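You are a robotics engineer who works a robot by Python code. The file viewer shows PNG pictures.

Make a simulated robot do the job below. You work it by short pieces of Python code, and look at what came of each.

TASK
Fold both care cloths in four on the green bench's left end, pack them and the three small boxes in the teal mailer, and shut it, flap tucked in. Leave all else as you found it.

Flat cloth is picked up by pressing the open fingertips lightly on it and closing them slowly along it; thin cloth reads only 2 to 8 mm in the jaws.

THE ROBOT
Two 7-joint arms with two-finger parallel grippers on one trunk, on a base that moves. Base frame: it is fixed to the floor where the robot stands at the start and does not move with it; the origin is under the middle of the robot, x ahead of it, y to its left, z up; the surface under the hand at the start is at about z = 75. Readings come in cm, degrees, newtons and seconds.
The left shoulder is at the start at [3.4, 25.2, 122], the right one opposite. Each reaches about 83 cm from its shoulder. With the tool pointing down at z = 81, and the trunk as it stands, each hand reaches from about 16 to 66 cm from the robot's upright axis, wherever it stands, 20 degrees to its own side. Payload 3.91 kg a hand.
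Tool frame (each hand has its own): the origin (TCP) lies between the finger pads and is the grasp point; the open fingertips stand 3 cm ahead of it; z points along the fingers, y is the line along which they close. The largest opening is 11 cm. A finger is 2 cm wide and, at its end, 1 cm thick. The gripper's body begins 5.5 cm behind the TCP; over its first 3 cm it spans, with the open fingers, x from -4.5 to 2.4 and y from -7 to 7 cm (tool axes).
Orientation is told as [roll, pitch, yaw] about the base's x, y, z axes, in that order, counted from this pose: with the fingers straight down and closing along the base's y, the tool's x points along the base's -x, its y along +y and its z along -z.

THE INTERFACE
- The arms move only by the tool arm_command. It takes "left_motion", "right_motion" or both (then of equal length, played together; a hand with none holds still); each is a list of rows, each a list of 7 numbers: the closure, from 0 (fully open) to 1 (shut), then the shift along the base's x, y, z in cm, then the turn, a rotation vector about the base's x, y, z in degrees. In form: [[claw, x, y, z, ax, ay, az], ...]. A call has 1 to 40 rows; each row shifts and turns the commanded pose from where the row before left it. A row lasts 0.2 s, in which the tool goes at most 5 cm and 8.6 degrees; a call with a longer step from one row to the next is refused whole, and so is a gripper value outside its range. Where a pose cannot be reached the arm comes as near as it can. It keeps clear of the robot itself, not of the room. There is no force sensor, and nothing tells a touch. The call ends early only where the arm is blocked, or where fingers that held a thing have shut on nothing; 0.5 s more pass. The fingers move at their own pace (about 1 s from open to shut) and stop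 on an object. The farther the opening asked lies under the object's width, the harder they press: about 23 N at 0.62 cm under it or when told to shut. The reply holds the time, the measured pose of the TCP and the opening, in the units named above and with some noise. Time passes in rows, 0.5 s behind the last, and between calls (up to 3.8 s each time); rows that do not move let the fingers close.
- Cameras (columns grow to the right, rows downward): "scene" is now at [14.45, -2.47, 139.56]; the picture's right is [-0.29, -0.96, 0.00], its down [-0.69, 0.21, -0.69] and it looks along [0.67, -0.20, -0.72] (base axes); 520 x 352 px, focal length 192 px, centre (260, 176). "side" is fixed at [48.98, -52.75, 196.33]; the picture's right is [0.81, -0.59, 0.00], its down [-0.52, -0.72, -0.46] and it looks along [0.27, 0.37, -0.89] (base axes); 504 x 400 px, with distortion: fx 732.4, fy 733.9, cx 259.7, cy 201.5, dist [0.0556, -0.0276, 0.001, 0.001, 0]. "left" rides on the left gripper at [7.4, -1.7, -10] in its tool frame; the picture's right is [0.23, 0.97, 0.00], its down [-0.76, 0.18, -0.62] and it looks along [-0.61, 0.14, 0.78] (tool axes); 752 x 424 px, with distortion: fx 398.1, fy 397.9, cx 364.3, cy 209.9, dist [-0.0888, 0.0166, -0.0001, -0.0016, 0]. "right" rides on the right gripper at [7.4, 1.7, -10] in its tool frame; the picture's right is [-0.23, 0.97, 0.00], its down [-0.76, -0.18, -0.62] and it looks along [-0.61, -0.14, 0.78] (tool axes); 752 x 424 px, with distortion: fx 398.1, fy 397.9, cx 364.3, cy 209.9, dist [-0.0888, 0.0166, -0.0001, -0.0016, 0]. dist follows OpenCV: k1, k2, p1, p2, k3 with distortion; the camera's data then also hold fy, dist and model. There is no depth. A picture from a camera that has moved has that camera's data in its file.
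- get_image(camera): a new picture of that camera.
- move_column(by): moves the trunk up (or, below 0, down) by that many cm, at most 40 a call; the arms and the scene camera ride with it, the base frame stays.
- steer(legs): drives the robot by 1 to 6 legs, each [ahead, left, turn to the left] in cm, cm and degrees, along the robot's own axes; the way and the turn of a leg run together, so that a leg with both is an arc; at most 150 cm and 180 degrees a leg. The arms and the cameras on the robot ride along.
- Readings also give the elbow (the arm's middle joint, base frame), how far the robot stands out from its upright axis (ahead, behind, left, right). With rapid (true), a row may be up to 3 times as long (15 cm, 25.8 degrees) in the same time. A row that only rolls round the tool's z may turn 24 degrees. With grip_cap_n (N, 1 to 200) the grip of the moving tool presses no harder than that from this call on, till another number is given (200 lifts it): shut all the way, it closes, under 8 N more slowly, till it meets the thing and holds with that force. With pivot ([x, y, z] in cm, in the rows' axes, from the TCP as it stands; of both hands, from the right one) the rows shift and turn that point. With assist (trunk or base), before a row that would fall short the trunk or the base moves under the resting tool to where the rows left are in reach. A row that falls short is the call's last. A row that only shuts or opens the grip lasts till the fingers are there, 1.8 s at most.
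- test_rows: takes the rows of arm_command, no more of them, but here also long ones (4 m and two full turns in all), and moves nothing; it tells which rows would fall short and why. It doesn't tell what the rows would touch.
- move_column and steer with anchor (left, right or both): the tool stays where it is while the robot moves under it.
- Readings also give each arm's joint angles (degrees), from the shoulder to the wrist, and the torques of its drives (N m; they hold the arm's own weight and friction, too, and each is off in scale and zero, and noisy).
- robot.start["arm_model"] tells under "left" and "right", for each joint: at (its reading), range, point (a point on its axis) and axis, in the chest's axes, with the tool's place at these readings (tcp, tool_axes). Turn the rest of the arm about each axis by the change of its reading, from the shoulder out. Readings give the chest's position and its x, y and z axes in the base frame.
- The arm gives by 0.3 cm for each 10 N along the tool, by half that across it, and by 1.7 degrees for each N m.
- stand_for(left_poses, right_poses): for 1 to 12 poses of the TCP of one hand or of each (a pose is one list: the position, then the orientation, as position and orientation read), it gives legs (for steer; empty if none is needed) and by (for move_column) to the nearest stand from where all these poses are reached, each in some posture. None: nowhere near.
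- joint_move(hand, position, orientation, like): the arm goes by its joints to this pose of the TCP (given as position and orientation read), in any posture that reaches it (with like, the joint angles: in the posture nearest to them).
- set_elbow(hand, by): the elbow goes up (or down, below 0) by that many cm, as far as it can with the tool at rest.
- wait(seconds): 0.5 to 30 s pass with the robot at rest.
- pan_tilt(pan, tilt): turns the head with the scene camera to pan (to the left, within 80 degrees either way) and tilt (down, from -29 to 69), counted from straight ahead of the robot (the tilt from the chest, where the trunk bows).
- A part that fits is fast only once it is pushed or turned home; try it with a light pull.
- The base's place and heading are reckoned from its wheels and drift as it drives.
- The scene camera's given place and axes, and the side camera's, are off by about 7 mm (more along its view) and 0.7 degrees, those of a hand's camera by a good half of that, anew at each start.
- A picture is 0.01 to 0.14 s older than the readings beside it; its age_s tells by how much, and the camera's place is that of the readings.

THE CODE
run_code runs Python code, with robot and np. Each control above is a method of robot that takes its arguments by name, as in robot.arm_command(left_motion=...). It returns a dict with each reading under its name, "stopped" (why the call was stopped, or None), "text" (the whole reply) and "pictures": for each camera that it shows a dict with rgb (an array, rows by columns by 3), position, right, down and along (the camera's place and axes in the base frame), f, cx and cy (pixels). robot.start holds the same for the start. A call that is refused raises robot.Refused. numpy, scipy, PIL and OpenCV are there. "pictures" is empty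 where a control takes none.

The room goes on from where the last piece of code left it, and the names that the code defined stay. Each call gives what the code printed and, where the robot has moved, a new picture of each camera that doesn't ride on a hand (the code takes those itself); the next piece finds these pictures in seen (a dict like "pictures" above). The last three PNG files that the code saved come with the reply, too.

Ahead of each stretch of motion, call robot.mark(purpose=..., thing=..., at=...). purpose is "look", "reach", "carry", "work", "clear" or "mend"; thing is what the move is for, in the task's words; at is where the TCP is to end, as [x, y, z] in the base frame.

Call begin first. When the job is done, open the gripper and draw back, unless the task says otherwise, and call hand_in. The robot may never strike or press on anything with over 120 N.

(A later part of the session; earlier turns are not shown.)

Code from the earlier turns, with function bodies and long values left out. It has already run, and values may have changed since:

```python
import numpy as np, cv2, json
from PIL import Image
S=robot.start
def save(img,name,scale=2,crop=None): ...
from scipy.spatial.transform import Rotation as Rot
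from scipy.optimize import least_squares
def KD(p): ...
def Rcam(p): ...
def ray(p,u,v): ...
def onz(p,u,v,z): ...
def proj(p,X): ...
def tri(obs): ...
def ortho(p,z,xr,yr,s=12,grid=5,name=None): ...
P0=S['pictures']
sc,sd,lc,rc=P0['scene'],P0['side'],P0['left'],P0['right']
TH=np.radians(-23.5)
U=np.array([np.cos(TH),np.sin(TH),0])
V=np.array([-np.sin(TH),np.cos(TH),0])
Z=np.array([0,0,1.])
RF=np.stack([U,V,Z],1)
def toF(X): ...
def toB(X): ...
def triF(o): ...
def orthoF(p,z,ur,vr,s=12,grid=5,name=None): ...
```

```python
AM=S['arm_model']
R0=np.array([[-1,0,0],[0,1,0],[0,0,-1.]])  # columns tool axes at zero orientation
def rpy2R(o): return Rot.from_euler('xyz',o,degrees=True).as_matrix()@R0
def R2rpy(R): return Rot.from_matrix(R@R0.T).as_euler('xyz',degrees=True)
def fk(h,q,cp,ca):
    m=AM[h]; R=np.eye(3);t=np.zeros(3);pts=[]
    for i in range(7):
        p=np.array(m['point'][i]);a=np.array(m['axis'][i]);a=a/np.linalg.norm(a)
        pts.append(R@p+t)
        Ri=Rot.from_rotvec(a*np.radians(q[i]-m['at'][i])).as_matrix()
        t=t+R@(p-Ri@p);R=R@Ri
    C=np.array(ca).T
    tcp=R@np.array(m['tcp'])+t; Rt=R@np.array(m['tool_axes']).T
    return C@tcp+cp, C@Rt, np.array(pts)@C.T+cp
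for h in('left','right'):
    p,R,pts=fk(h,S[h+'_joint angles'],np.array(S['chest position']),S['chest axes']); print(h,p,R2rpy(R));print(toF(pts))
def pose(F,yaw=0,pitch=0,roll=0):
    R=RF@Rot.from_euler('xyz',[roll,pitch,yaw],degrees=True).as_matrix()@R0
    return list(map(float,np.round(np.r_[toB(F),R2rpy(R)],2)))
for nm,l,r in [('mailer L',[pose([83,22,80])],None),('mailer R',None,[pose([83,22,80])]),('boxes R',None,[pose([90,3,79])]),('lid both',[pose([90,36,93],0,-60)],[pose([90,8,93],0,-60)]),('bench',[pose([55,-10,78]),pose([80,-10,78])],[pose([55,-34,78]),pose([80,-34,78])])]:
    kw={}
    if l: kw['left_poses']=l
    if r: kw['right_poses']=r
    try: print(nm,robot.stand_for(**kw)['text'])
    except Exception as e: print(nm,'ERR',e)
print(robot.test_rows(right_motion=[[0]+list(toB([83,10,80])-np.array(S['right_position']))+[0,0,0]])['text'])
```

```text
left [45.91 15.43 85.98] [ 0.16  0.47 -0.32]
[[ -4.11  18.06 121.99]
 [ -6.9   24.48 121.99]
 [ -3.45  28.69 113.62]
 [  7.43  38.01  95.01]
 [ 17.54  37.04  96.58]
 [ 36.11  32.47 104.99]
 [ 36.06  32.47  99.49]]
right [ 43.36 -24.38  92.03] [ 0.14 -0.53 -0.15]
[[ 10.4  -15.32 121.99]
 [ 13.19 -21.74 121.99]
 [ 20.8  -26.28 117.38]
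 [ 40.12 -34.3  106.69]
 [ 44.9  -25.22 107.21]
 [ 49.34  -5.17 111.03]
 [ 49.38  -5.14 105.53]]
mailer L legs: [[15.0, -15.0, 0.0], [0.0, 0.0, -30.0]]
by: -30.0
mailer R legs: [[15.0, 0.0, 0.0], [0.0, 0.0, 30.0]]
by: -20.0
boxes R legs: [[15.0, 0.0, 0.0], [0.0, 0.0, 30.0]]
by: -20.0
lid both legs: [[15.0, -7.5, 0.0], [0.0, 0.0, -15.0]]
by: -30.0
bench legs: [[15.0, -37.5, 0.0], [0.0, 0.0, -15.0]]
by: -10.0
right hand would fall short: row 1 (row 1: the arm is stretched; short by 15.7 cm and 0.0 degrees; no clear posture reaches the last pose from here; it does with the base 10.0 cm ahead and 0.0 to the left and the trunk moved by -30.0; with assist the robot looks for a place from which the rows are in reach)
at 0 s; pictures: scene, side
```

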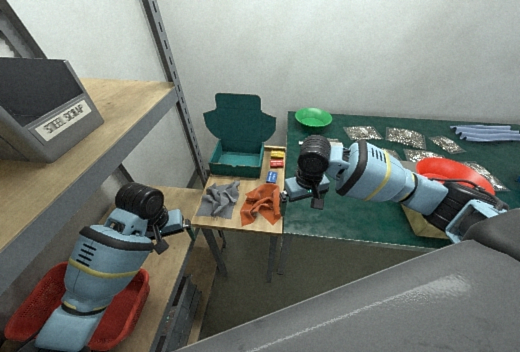

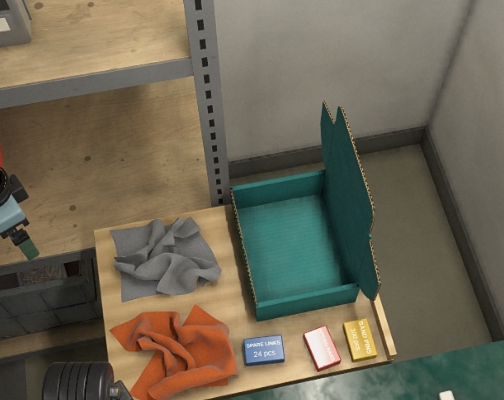

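```python
from scipy.interpolate import PchipInterpolator
from scipy.spatial.transform import Slerp, RotationSpline
ST={'r':S}; CMD={}; CLAW={'left':0.,'right':0.}
def sync(r=None,hands=('left','right')):
    r=r or ST['r']
    for h in hands: CMD[h]=(toF(r[h+'_position']),RF.T@rpy2R(r[h+'_orientation']))
def meas(h,r=None):
    r=r or ST['r']; return toF(r[h+'_position']),RF.T@rpy2R(r[h+'_orientation'])
def rep(r=None):
    r=r or ST['r']
    if r.get('stopped'): print('STOPPED:',r['stopped'])
    for h in('left','right'):
        p,R=meas(h,r); e=p-CMD[h][0]; er=np.degrees(Rot.from_matrix(R@CMD[h][1].T).as_rotvec())
        print(h[0],'tcp',p,'tip',p+3*R[:,2],'err',e,er.round(1),'gap',r[h+'_finger_gap'],'elb',toF(r[h+'_elbow']).round(0),'q',np.round(r[h+'_joint angles']).astype(int))
    b=r['robot x, y, heading']; print('t',r['time_s'],'base',toF([b[0],b[1],0])[:2],round(b[2]-np.degrees(TH),1),'chest',toF(r['chest position']),'pitch',round(np.degrees(np.arcsin(-r['chest axes'][0][2])),1),'out',r['stands out'])
def drive_leg(Fxy,head):
    b=ST['r']['robot x, y, heading']; tgt=toB([Fxy[0],Fxy[1],0])[:2]; d=tgt-np.array(b[:2])
    dth=np.radians(head+np.degrees(TH)-b[2]); a=np.radians(b[2])+dth/2
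    k=np.sinc(dth/2/np.pi)
    return [float((np.cos(a)*d[0]+np.sin(a)*d[1])/k),float((-np.sin(a)*d[0]+np.cos(a)*d[1])/k),float(np.degrees(dth))]
def mark(p,t,F): robot.mark(purpose=p,thing=t,at=[float(x) for x in np.round(toB(F),1)])
sync()
leg=drive_leg((13,-12),0); print(leg)
mark('reach','orange care cloth',[59.4,3.6,86])
r=robot.steer(legs=[leg]); ST['r']=r; sync(); rep()
r=robot.pan_tilt(pan=5,tilt=42); ST['r']=r
print(r['text'])
```

```text
[10.779206373707515, -14.27314139921942, -23.6]
l tcp [59.73  2.89 86.01] tip [59.71  2.9  83.01] err [0. 0. 0.] [0. 0. 0.] gap 11.0 elb [36. 20. 95.] q [  46   14  -33   97   30 -114   37]
r tcp [ 56.78 -36.91  91.98] tip [ 56.8  -36.9   88.98] err [0. 0. 0.] [0. 0. 0.] gap 11.0 elb [ 36. -60. 107.] q [  65   46  -56  111   64 -100   54]
t 2.3 base [ 13.49 -12.29] -0.4 chest [ 15.16 -12.25 122.55] pitch 16.4 out [52.0, 28.0, 39.0, 55.0]
time_s: 3.5
left_position: [55.93, -21.17, 86.01]
left_orientation: [0.2, 0.4, -24.2]
left_finger_gap: 11.0
left_joint angles: [46.5, 14.4, -33.1, 97.0, 29.9, -114.2, 37.1]
left_joint torques: [15.1, 0.32, 5.5, 4.7, -0.01, 0.03, -0.23]
left_elbow: [40.7, 3.6, 94.98]
right_position: [37.35, -56.49, 92.01]
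right_orientation: [0.1, -0.5, -24.1]
right_finger_gap: 11.0
right_joint angles: [64.7, 46.1, -56.1, 111.0, 64.1, -100.1, 54.1]
right_joint torques: [15.6, 4.09, 7.7, 2.71, -0.1, -0.31, -0.1]
right_elbow: [9.52, -69.41, 106.71]
trunk travel left (down, up): [-47.4, 4.0]
robot x, y, heading: [7.48, -16.67, -23.9]
stands out: [52.0, 28.0, 39.0, 55.0]
chest position: [9.02, -17.24, 122.56]
chest axes: [[0.8766, -0.3898, -0.2823], [0.4063, 0.9137, 0.0], [0.258, -0.1147, 0.9593]]
head pan, tilt: [4.9, 42.1]
at 4 s; pictures: scene, side
```

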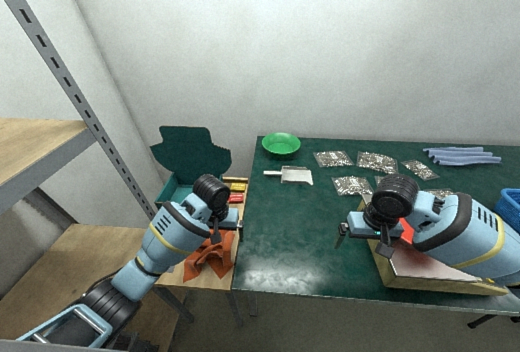

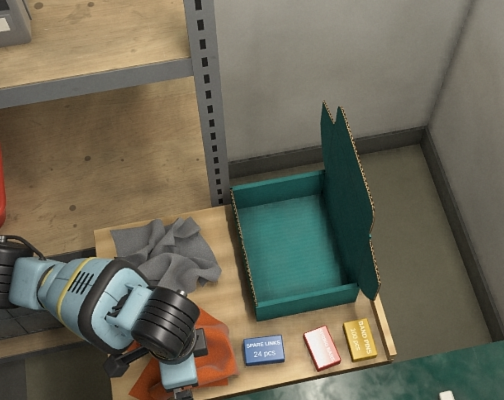

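```python
def grab(c,n=1):
    ps=[]
    for i in range(n):
        r=robot.get_image(camera=c); ps.append(r['pictures'][c])
    p=dict(ps[-1]); 
    if n>1:
        p['rgb']=np.mean([q['rgb'].astype(float) for q in ps],0).round().astype(np.uint8)
        for k in('position','right','down','along'): p[k]=np.mean([q[k] for q in ps],0)
    p['t']=r.get('time_s'); return p
sc1=grab('scene',4); l1=grab('left'); r1=grab('right'); print(sc1['t'],r1['t'])
save(sc1['rgb'],'scene.png',4,(130,110,520,340))
save(l1['rgb'][::-1,::-1],'left.png',2)
save(r1['rgb'][::-1,::-1],'right.png',2)
```

```text
None None
at 4 s; pictures: scene.png, left.png, right.png
```

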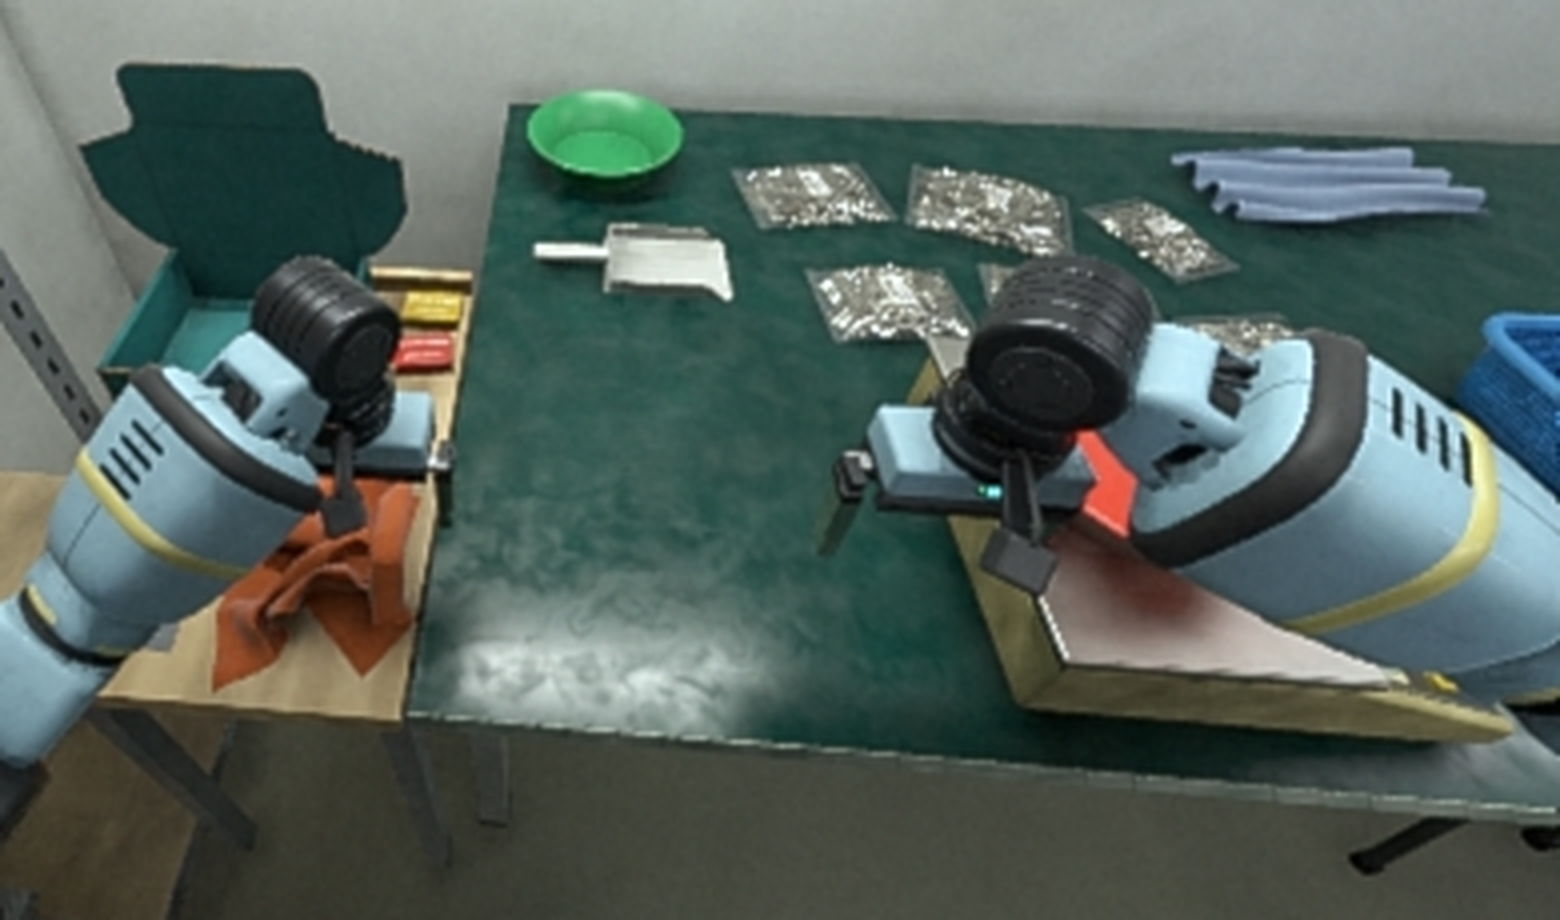

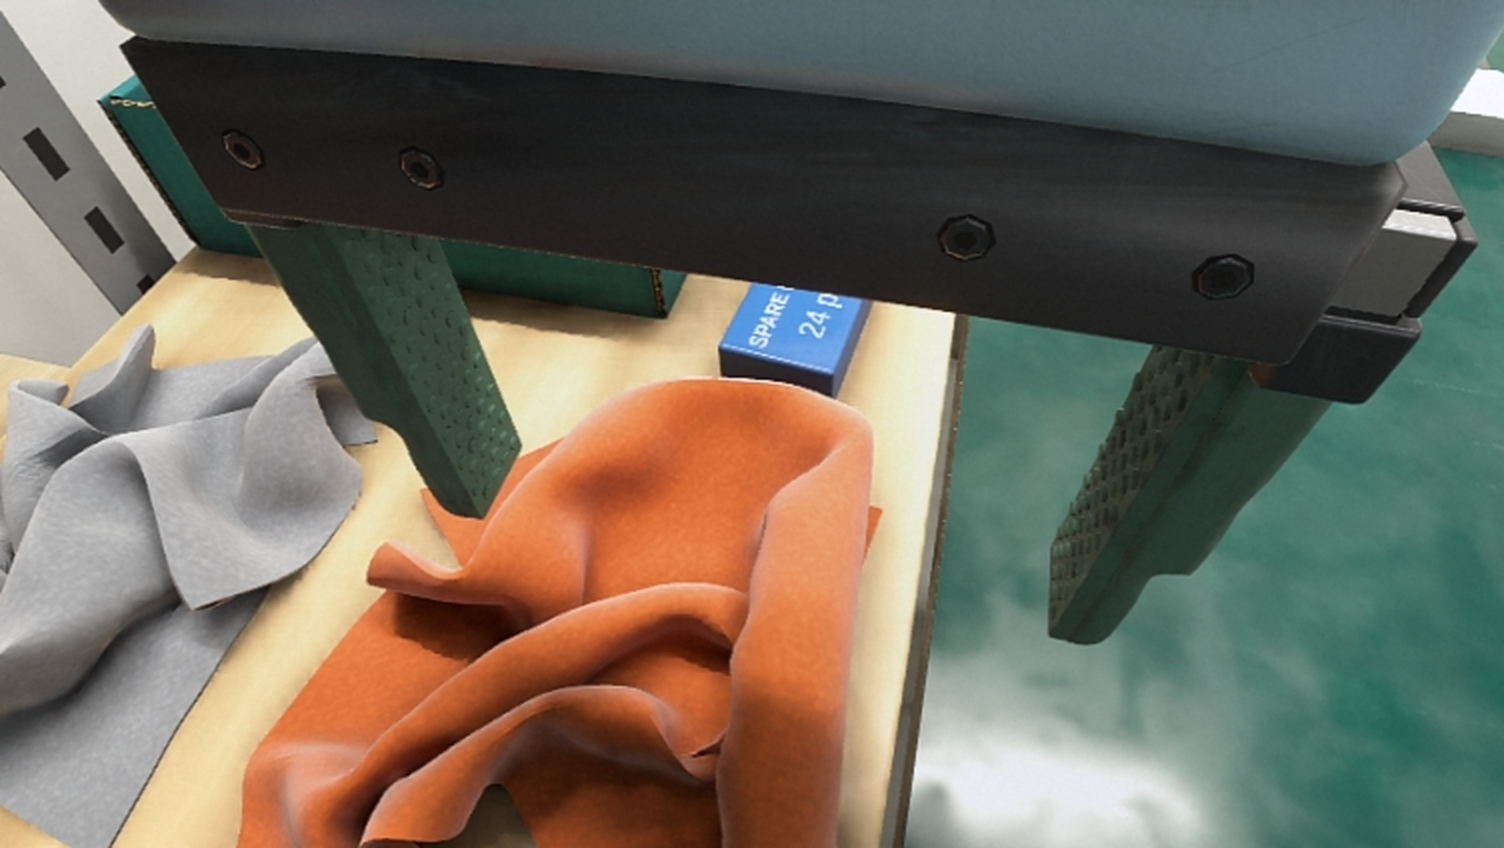

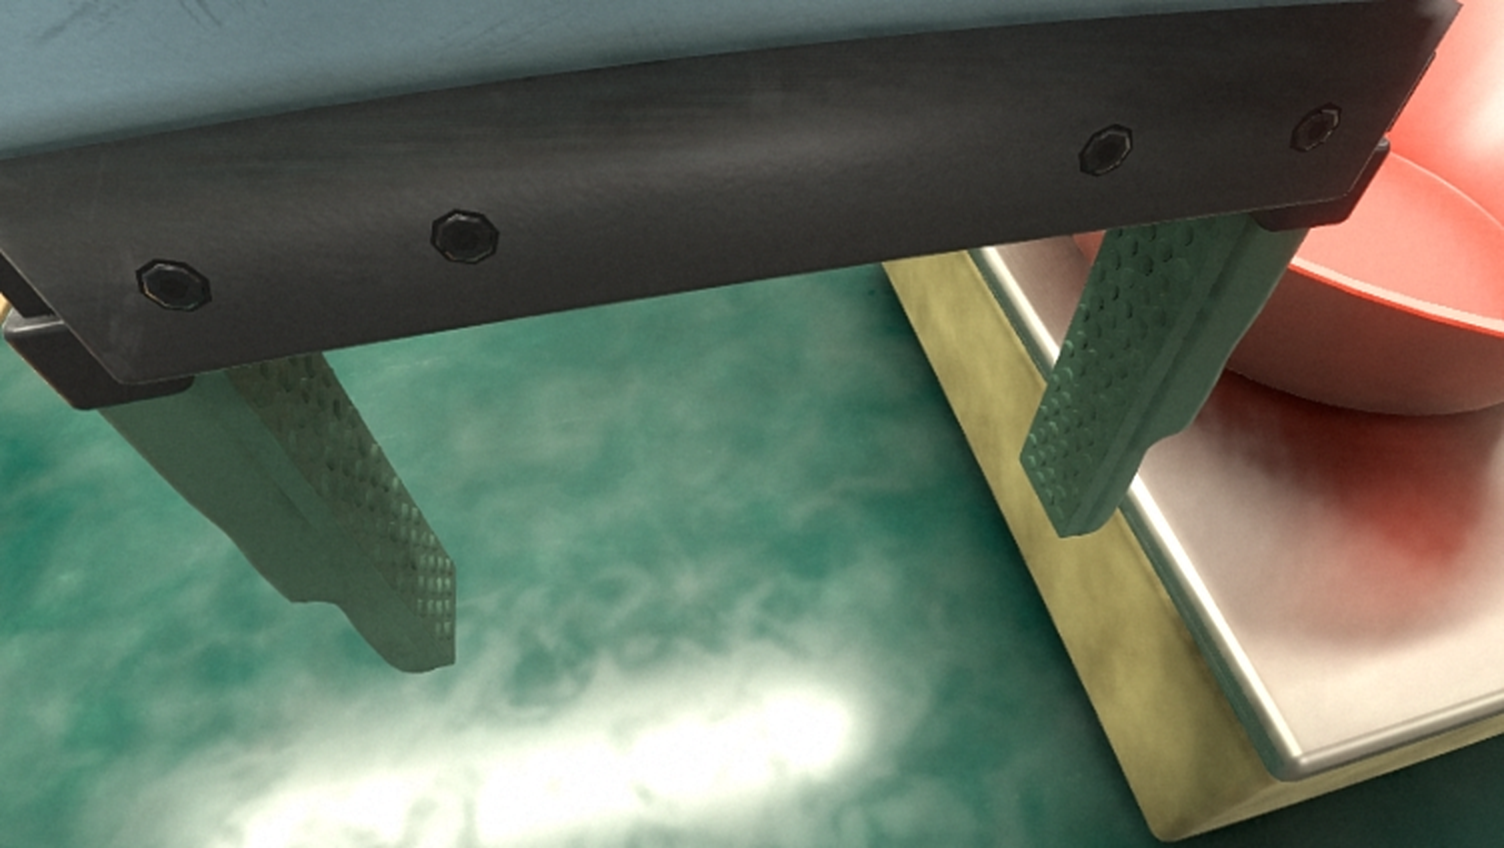

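```python
def camtool(p,h,r):
    pos=np.array(r[h+'_position']);R=rpy2R(r[h+'_orientation']); return R.T@(p['position']-pos), Rcam(p)@R
for h,p in(('left',l1),('right',r1)):
    pos=np.array(ST['r'][h+'_position']);R=rpy2R(ST['r'][h+'_orientation'])
    print(h,camtool(p,h,ST['r']))
    pts=np.array([[x,y,3] for y in(-5.5,5.5) for x in(-1,1)])
    uv=proj(p,pos+pts@R.T); print(np.c_[pts,(np.array([751,423])-uv)*2+0.5])
def fl(u,v,s=2): return (751-(u-0.5*(s-1))/s,423-(v-0.5*(s-1))/s)
print('C',triF([(l1,*fl(881,510)),(rc,789/2,482/2)]),triF([(l1,*fl(881,510)),(sd,683/3,1155/3)]))
print('D',triF([(l1,*fl(421,489)),(rc,1111/2,486/2)]),triF([(l1,*fl(421,489)),(sd,586/3,913/3)]))
print('box FR bottom',triF([(l1,*fl(668,318)),(sd,773/3,963/3)]))
print('A',triF([(sc1,130+214/4,110+692/4),(sd,329/3,991/3)]))
a=orthoF(l1,75,(50,80),(-15,35),26,5,'o1.png')
a=orthoF(sc1,75,(40,110),(-60,40),12,5,'o2.png')
```

```text
left (array([  7.33,  -1.72, -10.02]), array([[ 0.23,  0.97,  0.  ],
       [-0.76,  0.18, -0.62],
       [-0.61,  0.14,  0.78]]))
[[  -1.     -5.5     3.   1071.7   557.78]
 [   1.     -5.5     3.   1070.72  657.07]
 [  -1.      5.5     3.    524.51  451.03]
 [   1.      5.5     3.    482.07  532.23]]
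right (array([  7.3 ,   1.72, -10.  ]), array([[-0.23,  0.97, -0.  ],
       [-0.76, -0.18, -0.62],
       [-0.61, -0.14,  0.78]]))
[[  -1.     -5.5     3.   1024.75  451.29]
 [   1.     -5.5     3.   1067.64  532.89]
 [  -1.      5.5     3.    477.    557.9 ]
 [   1.      5.5     3.    478.16  657.22]]
C (array([65.75,  0.83, 75.83]), [0.17, 0.17]) (array([67.17,  1.14, 73.62]), [0.26, 0.26])
D (array([62.38, 14.11, 77.39]), [0.2, 0.2]) (array([64.51, 16.47, 73.56]), [0.03, 0.03])
box FR bottom (array([74.59, 10.89, 73.36]), [0.24, 0.24])
A (array([49.33, 14.76, 73.83]), [0.22, 0.22])
at 4 s; pictures: o1.png, o2.png
```

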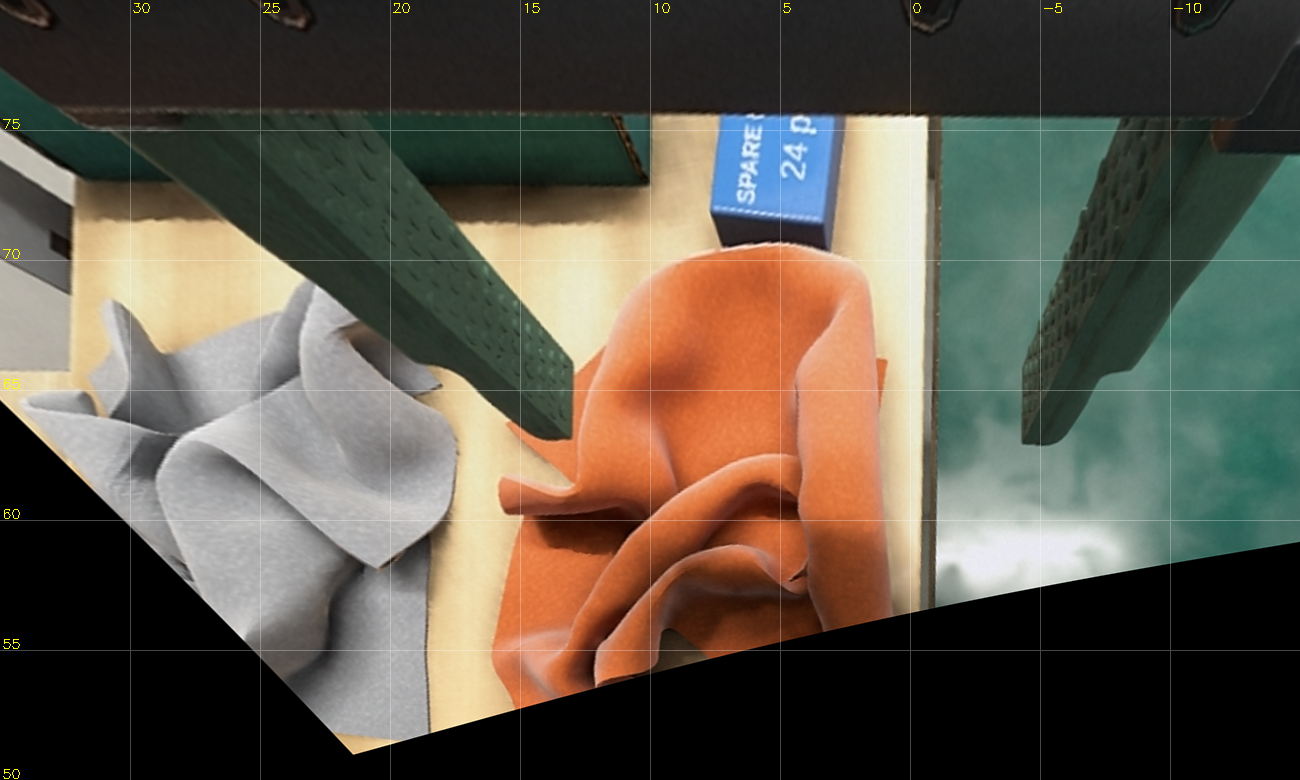

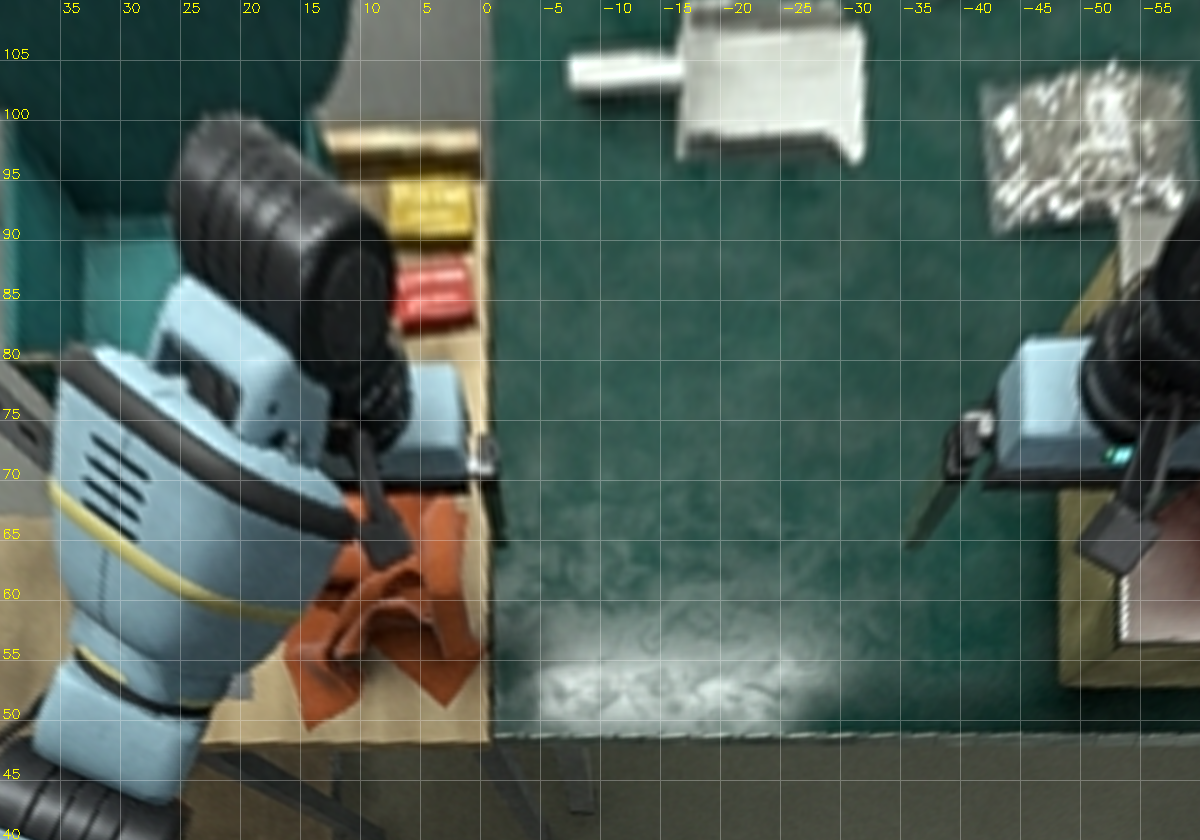

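```python
NOM={'left':(np.array([7.33,-1.72,-10.02]),camtool(l1,'left',ST['r'])[1]),'right':(np.array([7.32,1.72,-10.01]),camtool(r1,'right',ST['r'])[1])}
obs={'left':dict(tip=[(1051,543),(1048,636),(522,449),(484,518)],scr=[(1223,276),(966,237),(420,168),(242,149)]),
     'right':dict(tip=[(1020,460),(1061,537),(456,568),(455,663)],scr=[(1316,128),(1105,149),(465,237),(173,284)])}
def mk(h,x):
    c,Rc=NOM[h]; Rn=Rc@Rot.from_rotvec(np.radians(x[3:6])).as_matrix().T
    q=dict(l1); q['position']=c+x[:3]; q['right'],q['down'],q['along']=Rn; return q
def res(x):
    out=[]; w,sx,sz,a,b,g=x[12:]
    for i,h in enumerate(('left','right')):
        q=mk(h,x[6*i:6*i+6])
        P=np.array([[-w,-g,3],[w,-g,3],[-w,g,3],[w,g,3],[sx,-a,sz],[sx,-b,sz],[sx,b,sz],[sx,a,sz]])
        o=np.array([fl(*t) for t in obs[h]['tip']+obs[h]['scr']])
        out+=list(((proj(q,P)-o)/1.0).ravel()); out+=list(x[6*i:6*i+3]/0.3)+list(x[6*i+3:6*i+6]/0.3)
    out+=[(w-1)/0.1,(g-5.5)/0.05]
    return np.array(out)
s=least_squares(res,np.r_[np.zeros(12),1,2.4,-6.2,4.5,2.5,5.5]); print(s.x[:6],s.x[6:12],s.x[12:],np.abs(s.fun).max())
CAL={'left':s.x[:6],'right':s.x[6:12]}
def fix(p,h):
    Rt=Rcam(p).T@NOM[h][1]; x=CAL[h]; q=dict(p)
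    q['position']=p['position']+Rt@x[:3]
    Rn=NOM[h][1]@Rot.from_rotvec(np.radians(x[3:6])).as_matrix().T@Rt.T
    q['right'],q['down'],q['along']=Rn; return q
def hand(h): return fix(grab(h),h)
l1f,r1f,rcf,lcf=fix(l1,'left'),fix(r1,'right'),fix(rc,'right'),fix(lc,'left')
print('C',triF([(l1f,*fl(881,510)),(rcf,789/2,482/2)]),triF([(l1f,*fl(881,510)),(sd,683/3,1155/3)]))
print('D',triF([(l1f,*fl(421,489)),(rcf,1111/2,486/2)]),triF([(l1f,*fl(421,489)),(sd,586/3,913/3)]))
print('box FR bottom',triF([(l1f,*fl(668,318)),(sd,773/3,963/3)]))
print('grey corner',triF([(rcf,1326/2,261/2),(lcf,110/2,286/2)]),triF([(sd,366/3,906/3),(lcf,110/2,286/2)]),triF([(sd,366/3,906/3),(rcf,1326/2,261/2)]))
print('scale corner',triF([(r1f,*fl(1165,840)),(sc1,130+1020/4,110+705/4)]))
for z in(74,74.5,75): print(z,'A',toF(onz(rcf,1270/2,171/2,z)),'B',toF(onz(rcf,958/2,152/2,z)),'C',toF(onz(rcf,789/2,482/2,z)),toF(onz(l1f,*fl(881,510),z)),'D',toF(onz(rcf,1111/2,486/2,z)),toF(onz(l1f,*fl(421,489),z)))
```

```text
[ 0.33 -0.42 -0.32 -0.5   0.29  0.09] [-0.18 -0.4   0.29 -0.12 -0.27 -0.28] [ 0.93  2.3  -6.3   4.48  2.46  5.49] 1.6704947628866817
C (array([64.98,  0.49, 76.78]), [0.29, 0.29]) (array([67.11,  1.04, 73.38]), [0.43, 0.43])
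D (array([61.7 , 13.22, 78.41]), [0.02, 0.02]) (array([64.47, 16.64, 73.27]), [0.09, 0.09])
box FR bottom (array([74.61, 10.88, 73.19]), [0.29, 0.29])
grey corner (array([51.2 , 18.8 , 74.74]), [0.58, 0.58]) (array([51.68, 18.93, 74.04]), [0.7, 0.7]) (array([51.98, 19.52, 74.38]), [0.16, 0.16])
scale corner (array([ 51.43, -46.43,  78.89]), [0.07, 0.07])
74 A [49.12 15.36 74.  ] B [50.92  3.4  74.  ] C [67.84  1.14 74.  ] [66.5   0.66 74.  ] D [65.36 17.03 74.  ] [64.05 16.23 74.  ]
74.5 A [48.99 14.96 74.5 ] B [50.77  3.22 74.5 ] C [67.38  1.   74.5 ] [66.18  0.66 74.5 ] D [64.94 16.6  74.5 ] [63.79 15.89 74.5 ]
75 A [48.87 14.56 75.  ] B [50.61  3.04 75.  ] C [66.92  0.86 75.  ] [65.86  0.66 75.  ] D [64.53 16.17 75.  ] [63.52 15.55 75.  ]
at 4 s; pictures: none, as the robot has not moved
```

```python
from scipy.interpolate import CubicSpline
def Rx(a): return Rot.from_euler('x',a,degrees=True).as_matrix()
def Ry(a): return Rot.from_euler('y',a,degrees=True).as_matrix()
def Rz(a): return Rot.from_euler('z',a,degrees=True).as_matrix()
def ori(yaw=0,tilt=0,fwd=0,side=0):
    # yaw about vertical; tilt about the closing axis (+: fingers point away from the camera side); fwd: fingers swing to +u; side: fingers swing to +v
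    return Ry(-fwd)@Rx(side)@Rz(yaw)@Ry(-tilt)@R0
def W(tip,R,gap=None):  # waypoint by fingertip point
    return (np.array(tip,float)-3*R[:,2],R,gap)
def claw(g): return float(np.clip(1-g/11.,0,1))
def ease(n,a=0.25):
    t=np.linspace(0,1,401); v=np.minimum(1,np.minimum(t,1-t)/a+0.12); s=np.r_[0,np.cumsum((v[1:]+v[:-1])/2)]; s/=s[-1]
    return np.interp(np.arange(1,n+1)/n,t,s)
def plen(h,wps,rw=0.35):
    P=[CMD[h][0]]+[w[0] for w in wps];Rs=[CMD[h][1]]+[w[1] for w in wps]
    return [max(np.linalg.norm(P[i+1]-P[i]),rw*np.degrees(Rot.from_matrix(Rs[i+1]@Rs[i].T).magnitude()),0.05) for i in range(len(wps))]
def traj(h,wps,ss,knots):
    Rs=[CMD[h][1]]+[w[1] for w in wps]; P=np.array([CMD[h][0]+3*Rs[0][:,2]]+[w[0]+3*w[1][:,2] for w in wps])
    C=[CLAW[h]]
    for w in wps: C.append(C[-1] if w[2] is None else claw(w[2]))
    pp=PchipInterpolator(knots,P)(ss); rr=Slerp(knots,Rot.from_matrix(np.array(Rs)))(np.clip(ss,0,1)).as_matrix(); cc=np.interp(ss,knots,C)
    return [(pp[i]-3*rr[i][:,2],rr[i],float(cc[i])) for i in range(len(ss))]
def torows(h,T,start=None):
    p,R=start or CMD[h]; rows=[]
    for q,Q,c in T:
        rows.append([c]+list(map(float,toB(q-p)))+list(map(float,toB(np.degrees(Rot.from_matrix(Q@R.T).as_rotvec()))))); p,R=q,Q
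    return rows
def plan(L=None,R=None,v=3.0,n=None,a=0.25):
    H={h:w for h,w in(('left',L),('right',R)) if w}
    ls={h:np.array(plen(h,w)) for h,w in H.items()}
    if len(H)==2 and len(L)==len(R): m=np.maximum(ls['left'],ls['right']); ls={h:m for h in H}
    tot=max(l.sum() for l in ls.values()); n=n or max(2,int(np.ceil(tot/v*1.25)))
    while True:
        ss=ease(n,a); T={h:traj(h,H[h],ss,np.r_[0,np.cumsum(ls[h])]/np.cumsum(ls[h])[-1]) for h in H}
        A=np.concatenate([np.array(torows(h,T[h])) for h in H])
        if np.linalg.norm(A[:,1:4],axis=1).max()<4.9 and np.linalg.norm(A[:,4:7],axis=1).max()<8.5: return T
        n+=1
def test(T):
    n=len(next(iter(T.values()))); idx=np.unique(np.linspace(0,n-1,min(n,40)).round().astype(int))
    print('test',n,'rows:',robot.test_rows(**{h+'_motion':torows(h,[T[h][i] for i in idx]) for h in T})['text'])
LOG=[]
def play(T,quiet=False,**kw):
    n=len(next(iter(T.values())))
    for i in range(0,n,40):
        r=robot.arm_command(**{h+'_motion':torows(h,T[h][i:i+40]) for h in T},**kw); ST['r']=r; LOG.append(r)
        for h in T: p,R,c=T[h][i:i+40][-1]; CMD[h]=(p,R); CLAW[h]=c
        if r['stopped']: break
    if not quiet or r['stopped']: rep()
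    extra=[l for l in r['text'].split('\n') if not any(l.startswith(k) for k in('time_s','left_','right_','trunk travel','robot x','stands out','chest ','head pan'))]
    if extra: print('NOTE',extra)
    return r
def go(L=None,R=None,v=3.0,n=None,a=0.25,quiet=False,**kw): return play(plan(L,R,v,n,a),quiet,**kw)
print('plate corner',triF([(r1f,*fl(1298,768)),(sc1,130+1066/4,110+664/4)]))
ZT=74.4
Lw=[W([52,15,83],ori(-65,10),3),W([51.5,14.5,ZT],ori(-65,10)),W([51,19,80],ori(-90,10)),W([56,12,103],ori(-90,10,30)),W([68,-6,102],ori(-90,10,30)),W([82,-6,86],ori(-90,10,35)),W([70,-6,76],ori(-90,10,20))]
Rw=[W([54,-3,86],ori(55,10),3),W([54,-3,85],ori(55,10)),W([53,2.6,ZT],ori(55,10)),W([56,-9,103],ori(90,10,30)),W([68,-27,102],ori(90,10,30)),W([82,-27,86],ori(90,10,35)),W([70,-27,76],ori(90,10,20))]
print(ori(-65,10),ori(90,10,30))
test(plan(Lw,Rw))
```

```text
plate corner (array([ 51.21, -45.72,  86.95]), [0.06, 0.06])
[[-0.42  0.91  0.07]
 [ 0.89  0.42 -0.16]
 [-0.17  0.   -0.98]] [[ 0.09 -0.87  0.49]
 [-0.98  0.    0.17]
 [-0.15 -0.5  -0.85]]
test 60 rows: every row is in reach
at 4 s; pictures: scene, side
```

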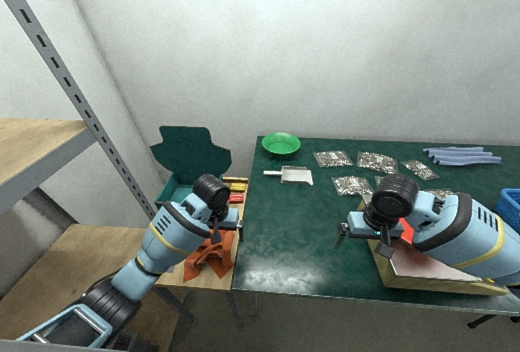

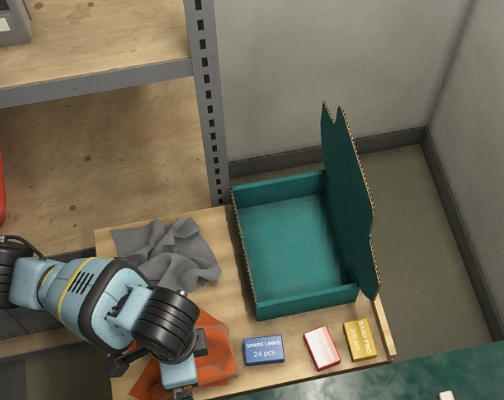

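```python
mark('reach','orange care cloth',[51.2,15,84])
go(L=[W([51.2,15.5,81],ori(-65,10),3.0)],R=[W([53,-3.5,82],ori(60,10),3.0)],v=3.5)
l2=hand('left');r2=hand('right')
def show(p,name,s=2): save(p['rgb'][::-1,::-1],name,s)
show(l2,'left.png');show(r2,'right.png')
```

```text
l tcp [50.94 16.01 83.95] tip [51.16 15.53 81.  ] err [-0.04  0.04 -0.  ] [-0.1  0.   0.1] gap 2.92 elb [ 26.  39. 104.] q [ 36  56 -40 118  57 -82 -20]
r tcp [52.71 -3.91 84.99] tip [52.97 -3.46 82.04] err [-0.03  0.04  0.04] [-0.  -0.1  0.1] gap 2.9 elb [ 44. -37. 102.] q [ 69   4 -80  90  49 -87  21]
t 6.7 base [ 13.51 -12.3 ] -0.4 chest [ 15.17 -12.21 122.52] pitch 16.5 out [44.0, 28.0, 60.0, 32.0]
NOTE ["left joints allow a turn about the tool's z of: [160.0, -230.0]", "right joints allow a turn about the tool's z of: [160.0, -210.0]"]
at 7 s; pictures: scene, side, left.png, right.png
```

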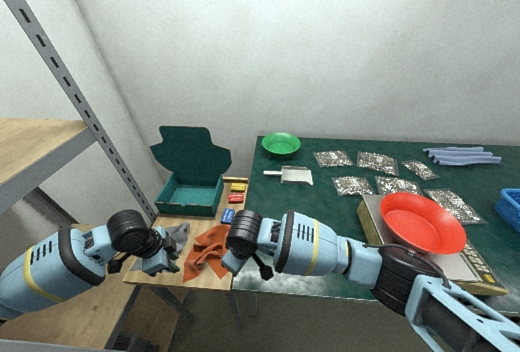

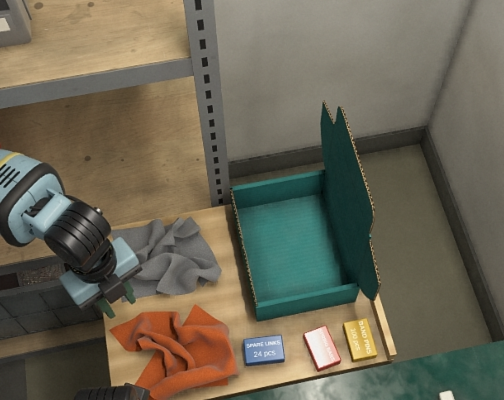

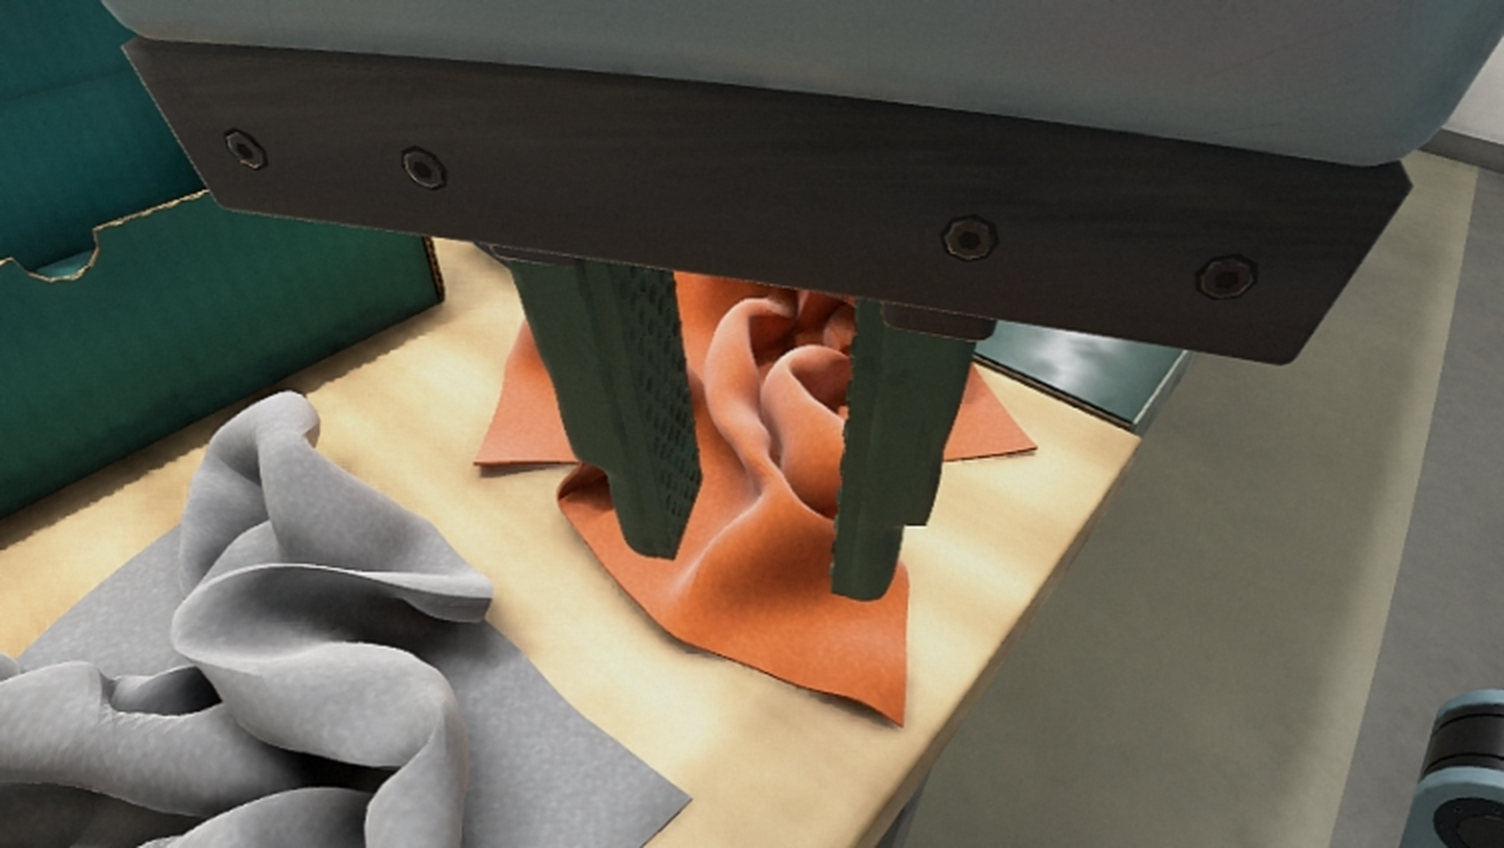

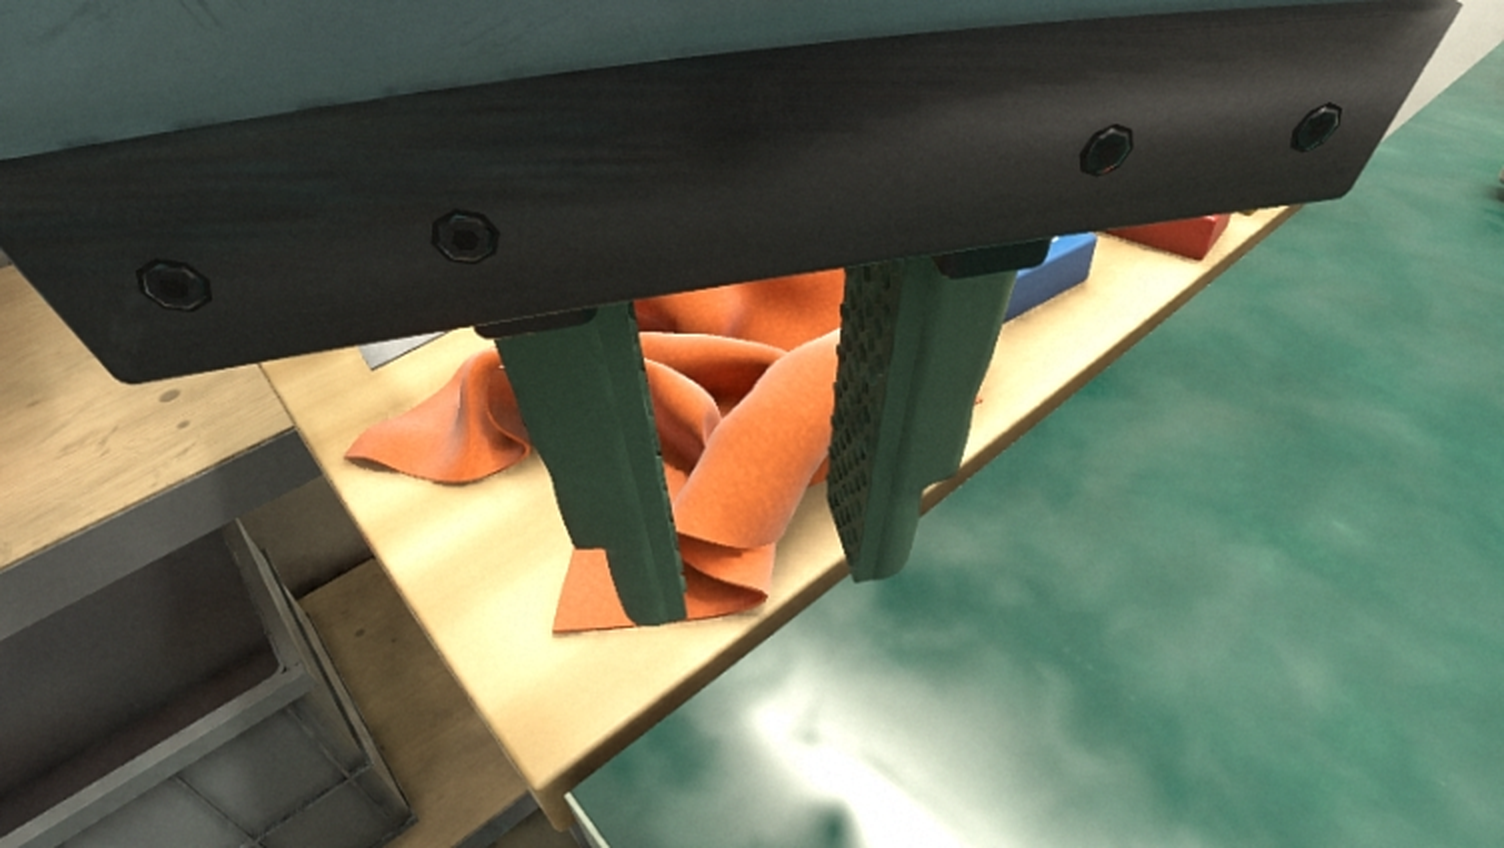

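```python
print('A',triF([(l2,*fl(903,727)),(r2,*fl(345,457))]))
print('B',triF([(l2,*fl(1037,448)),(r2,*fl(553,632))]))
print('table corner',triF([(l2,*fl(1141,440)),(r2,*fl(536,793))]))
print('bench corner',triF([(l2,*fl(1134,428)),(r2,*fl(568,795))]))
print('grey corner',triF([(l2,*fl(692,799)),(r2,*fl(371,369))]))
print('box FR bottom',triF([(l2,*fl(443,300)),(l1f,*fl(668,318))]))
print('D',triF([(l2,*fl(474,463)),(l1f,*fl(421,489))]))
def chestF(r=None):
    r=r or ST['r']; return toF(r['chest position']),toF(np.array(r['chest axes']))
def jac(h,q,cp,ca):
    m=AM[h]; R=np.eye(3);t=np.zeros(3);pts=[];ax=[]
    for i in range(7):
        p=np.array(m['point'][i]);a=np.array(m['axis'][i]);a=a/np.linalg.norm(a)
        pts.append(R@p+t);ax.append(R@a)
        Ri=Rot.from_rotvec(a*np.radians(q[i]-m['at'][i])).as_matrix()
        t=t+R@(p-Ri@p);R=R@Ri
    C=np.array(ca).T; tcp=C@(R@np.array(m['tcp'])+t)+cp; Rt=C@R@np.array(m['tool_axes']).T
    pts=np.array(pts)@C.T+cp; ax=np.array(ax)@C.T
    return tcp,Rt,pts,np.r_[np.cross(ax,tcp-pts).T,ax.T]
def follow(h,q,T,ch=None,Wt=None,sub=3):
    cp,ca=ch or chestF(); q=np.array(q,float); out=[]; rng=np.array(AM[h]['range'])
    for p,R,c in T:
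        for it in range(sub):
            t,Rt,pts,J=jac(h,q,cp,ca); e=np.r_[p-t,Rot.from_matrix(R@Rt.T).as_rotvec()]
            w=np.ones(7) if Wt is None else np.array(Wt,float)
            Js=J*np.r_[1,1,1,20,20,20][:,None]; es=e*np.r_[1,1,1,20,20,20]
            dq=w*(Js.T@np.linalg.solve((Js*w)@Js.T+0.3*np.eye(6),es))
            q=np.clip(q+np.degrees(dq),rng[:,0],rng[:,1])
        t,Rt,pts,J=jac(h,q,cp,ca); out.append((q.copy(),pts,np.linalg.norm(p-t)))
    return out
sv=dict(CMD); 
CMD['left']=(np.array([59.73,2.89,86.01]),ori());CMD['right']=(np.array([56.78,-36.91,91.98]),ori())
T=plan([W([51.2,15.5,81],ori(-65,10),3.0)],[W([53,-3.5,82],ori(60,10),3.0)],3.5); CMD.update(sv)
for h in('left','right'):
    o=follow(h,S[h+'_joint angles'],T[h]); print(h,o[-1][0],o[-1][1][3],ST['r'][h+'_joint angles'])
a=orthoF(l2,74.3,(44,70),(-3,26),36,2,'o1.png')
a=orthoF(r2,74.3,(44,70),(-6,23),36,2,'o2.png')
```

```text
A (array([48.42, 14.17, 75.16]), [0.5, 0.5])
B (array([50.11,  2.77, 75.1 ]), [0.53, 0.53])
table corner (array([47.47, -0.52, 74.61]), [0.52, 0.52])
bench corner (array([47.96, -1.08, 74.57]), [0.58, 0.58])
grey corner (array([51.15, 18.57, 75.14]), [0.46, 0.46])
box FR bottom (array([72.9 ,  9.85, 74.68]), [0.16, 0.16])
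D (array([63.18, 15.22, 75.29]), [0.18, 0.18])
left [ 28.32  49.13 -28.81 118.18  53.21 -89.32 -24.3 ] [ 24.76  37.13 100.11] [35.5, 55.8, -39.9, 118.2, 57.4, -82.2, -19.5]
right [ 69.38   3.57 -79.93  90.3   49.24 -86.71  20.76] [ 43.84 -36.77 102.22] [69.3, 3.5, -79.8, 90.4, 49.0, -86.9, 20.7]
at 7 s; pictures: o1.png, o2.png
```

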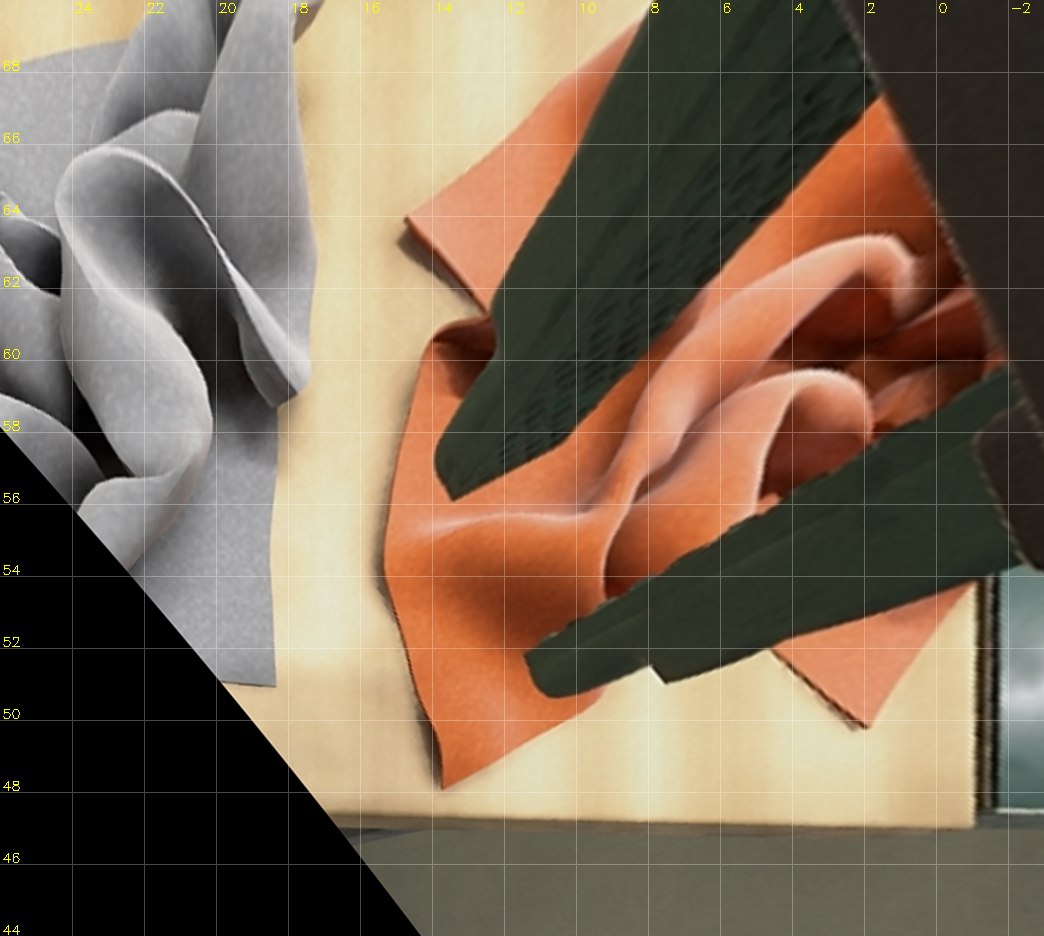

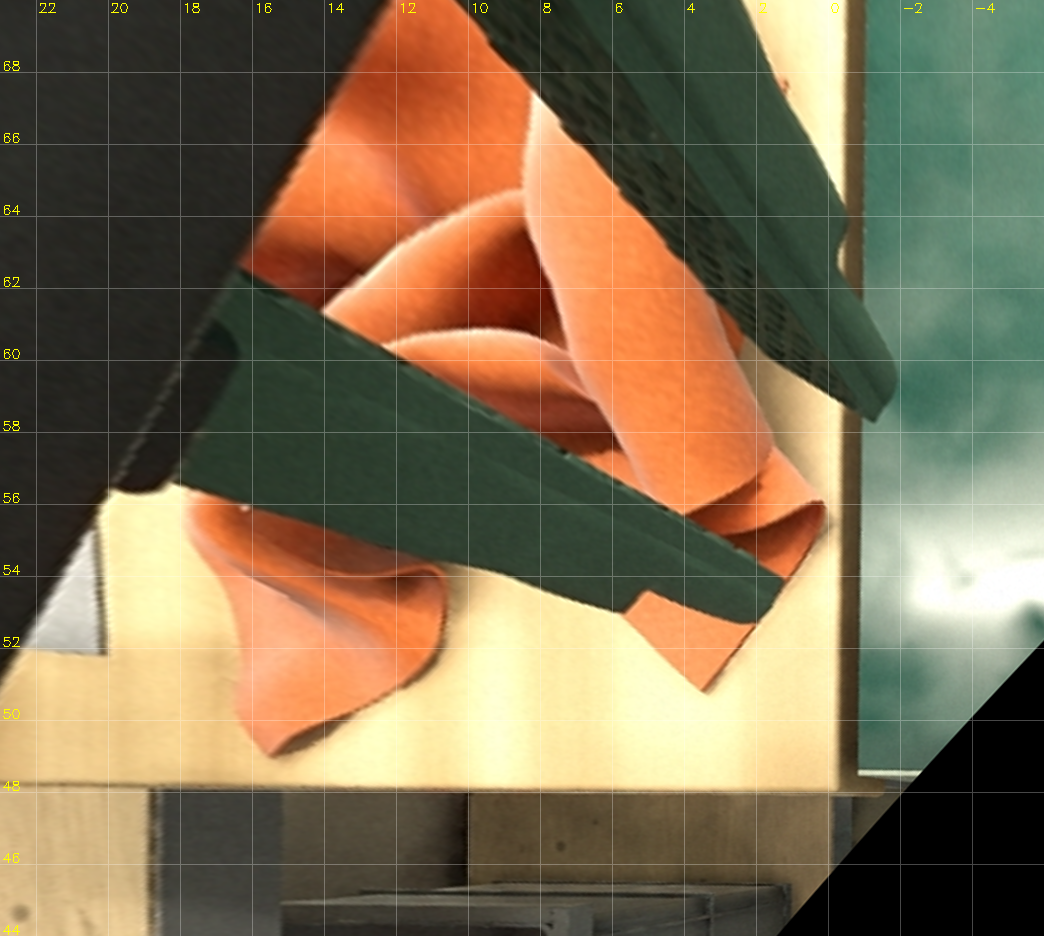

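```python
def pF(p,u,v,z,s=2): return toF(onz(p,*fl(u,v,s),z))
A=pF(l2,903,727,75.2); print(A,pF(l2,690,645,75.1),pF(l2,908,570,75.1))
c=np.array([np.cos(np.radians(20)),np.sin(np.radians(20)),0]); lat=np.array([c[1],-c[0],0])
gA=A+2.6*c+1.5*lat; print(gA)
RA=ori(-70,6)
mark('reach','orange care cloth',[gA[0],gA[1],78])
go(L=[W([gA[0]-0.3,gA[1],77],RA),W([gA[0],gA[1],74.9],RA)],v=1.6)
print(ST['r']['left_joint torques'],LOG[-2]['left_joint torques'])
l3=hand('left');show(l3,'left.png')
```

```text
[47.91 14.21 75.2 ] [53.38 15.66 75.1 ] [50.3 10.  75.1]
[50.87 13.69 75.2 ]
l tcp [50.68 14.   78.14] tip [50.79 13.7  75.16] err [-0.08  0.02  0.26] [-0.1  0.1 -0. ] gap 2.92 elb [ 27.  37. 100.] q [ 36  49 -47 111  50 -82 -24]
r tcp [52.66 -3.93 85.03] tip [52.93 -3.47 82.08] err [-0.08  0.03  0.08] [ 0.  -0.1  0.1] gap 2.9 elb [ 44. -37. 102.] q [ 69   4 -80  90  49 -87  21]
t 8.3 base [ 13.51 -12.3 ] -0.4 chest [ 15.11 -12.25 122.53] pitch 16.4 out [44.0, 28.0, 57.0, 32.0]
NOTE ["left joints allow a turn about the tool's z of: [160.0, -250.0]"]
[8.51, 6.37, 5.8, 1.45, -0.26, 0.35, -0.3] [10.08, 8.18, 8.7, 3.14, -0.13, 0.25, -0.18]
at 8 s; pictures: scene, side, left.png
```

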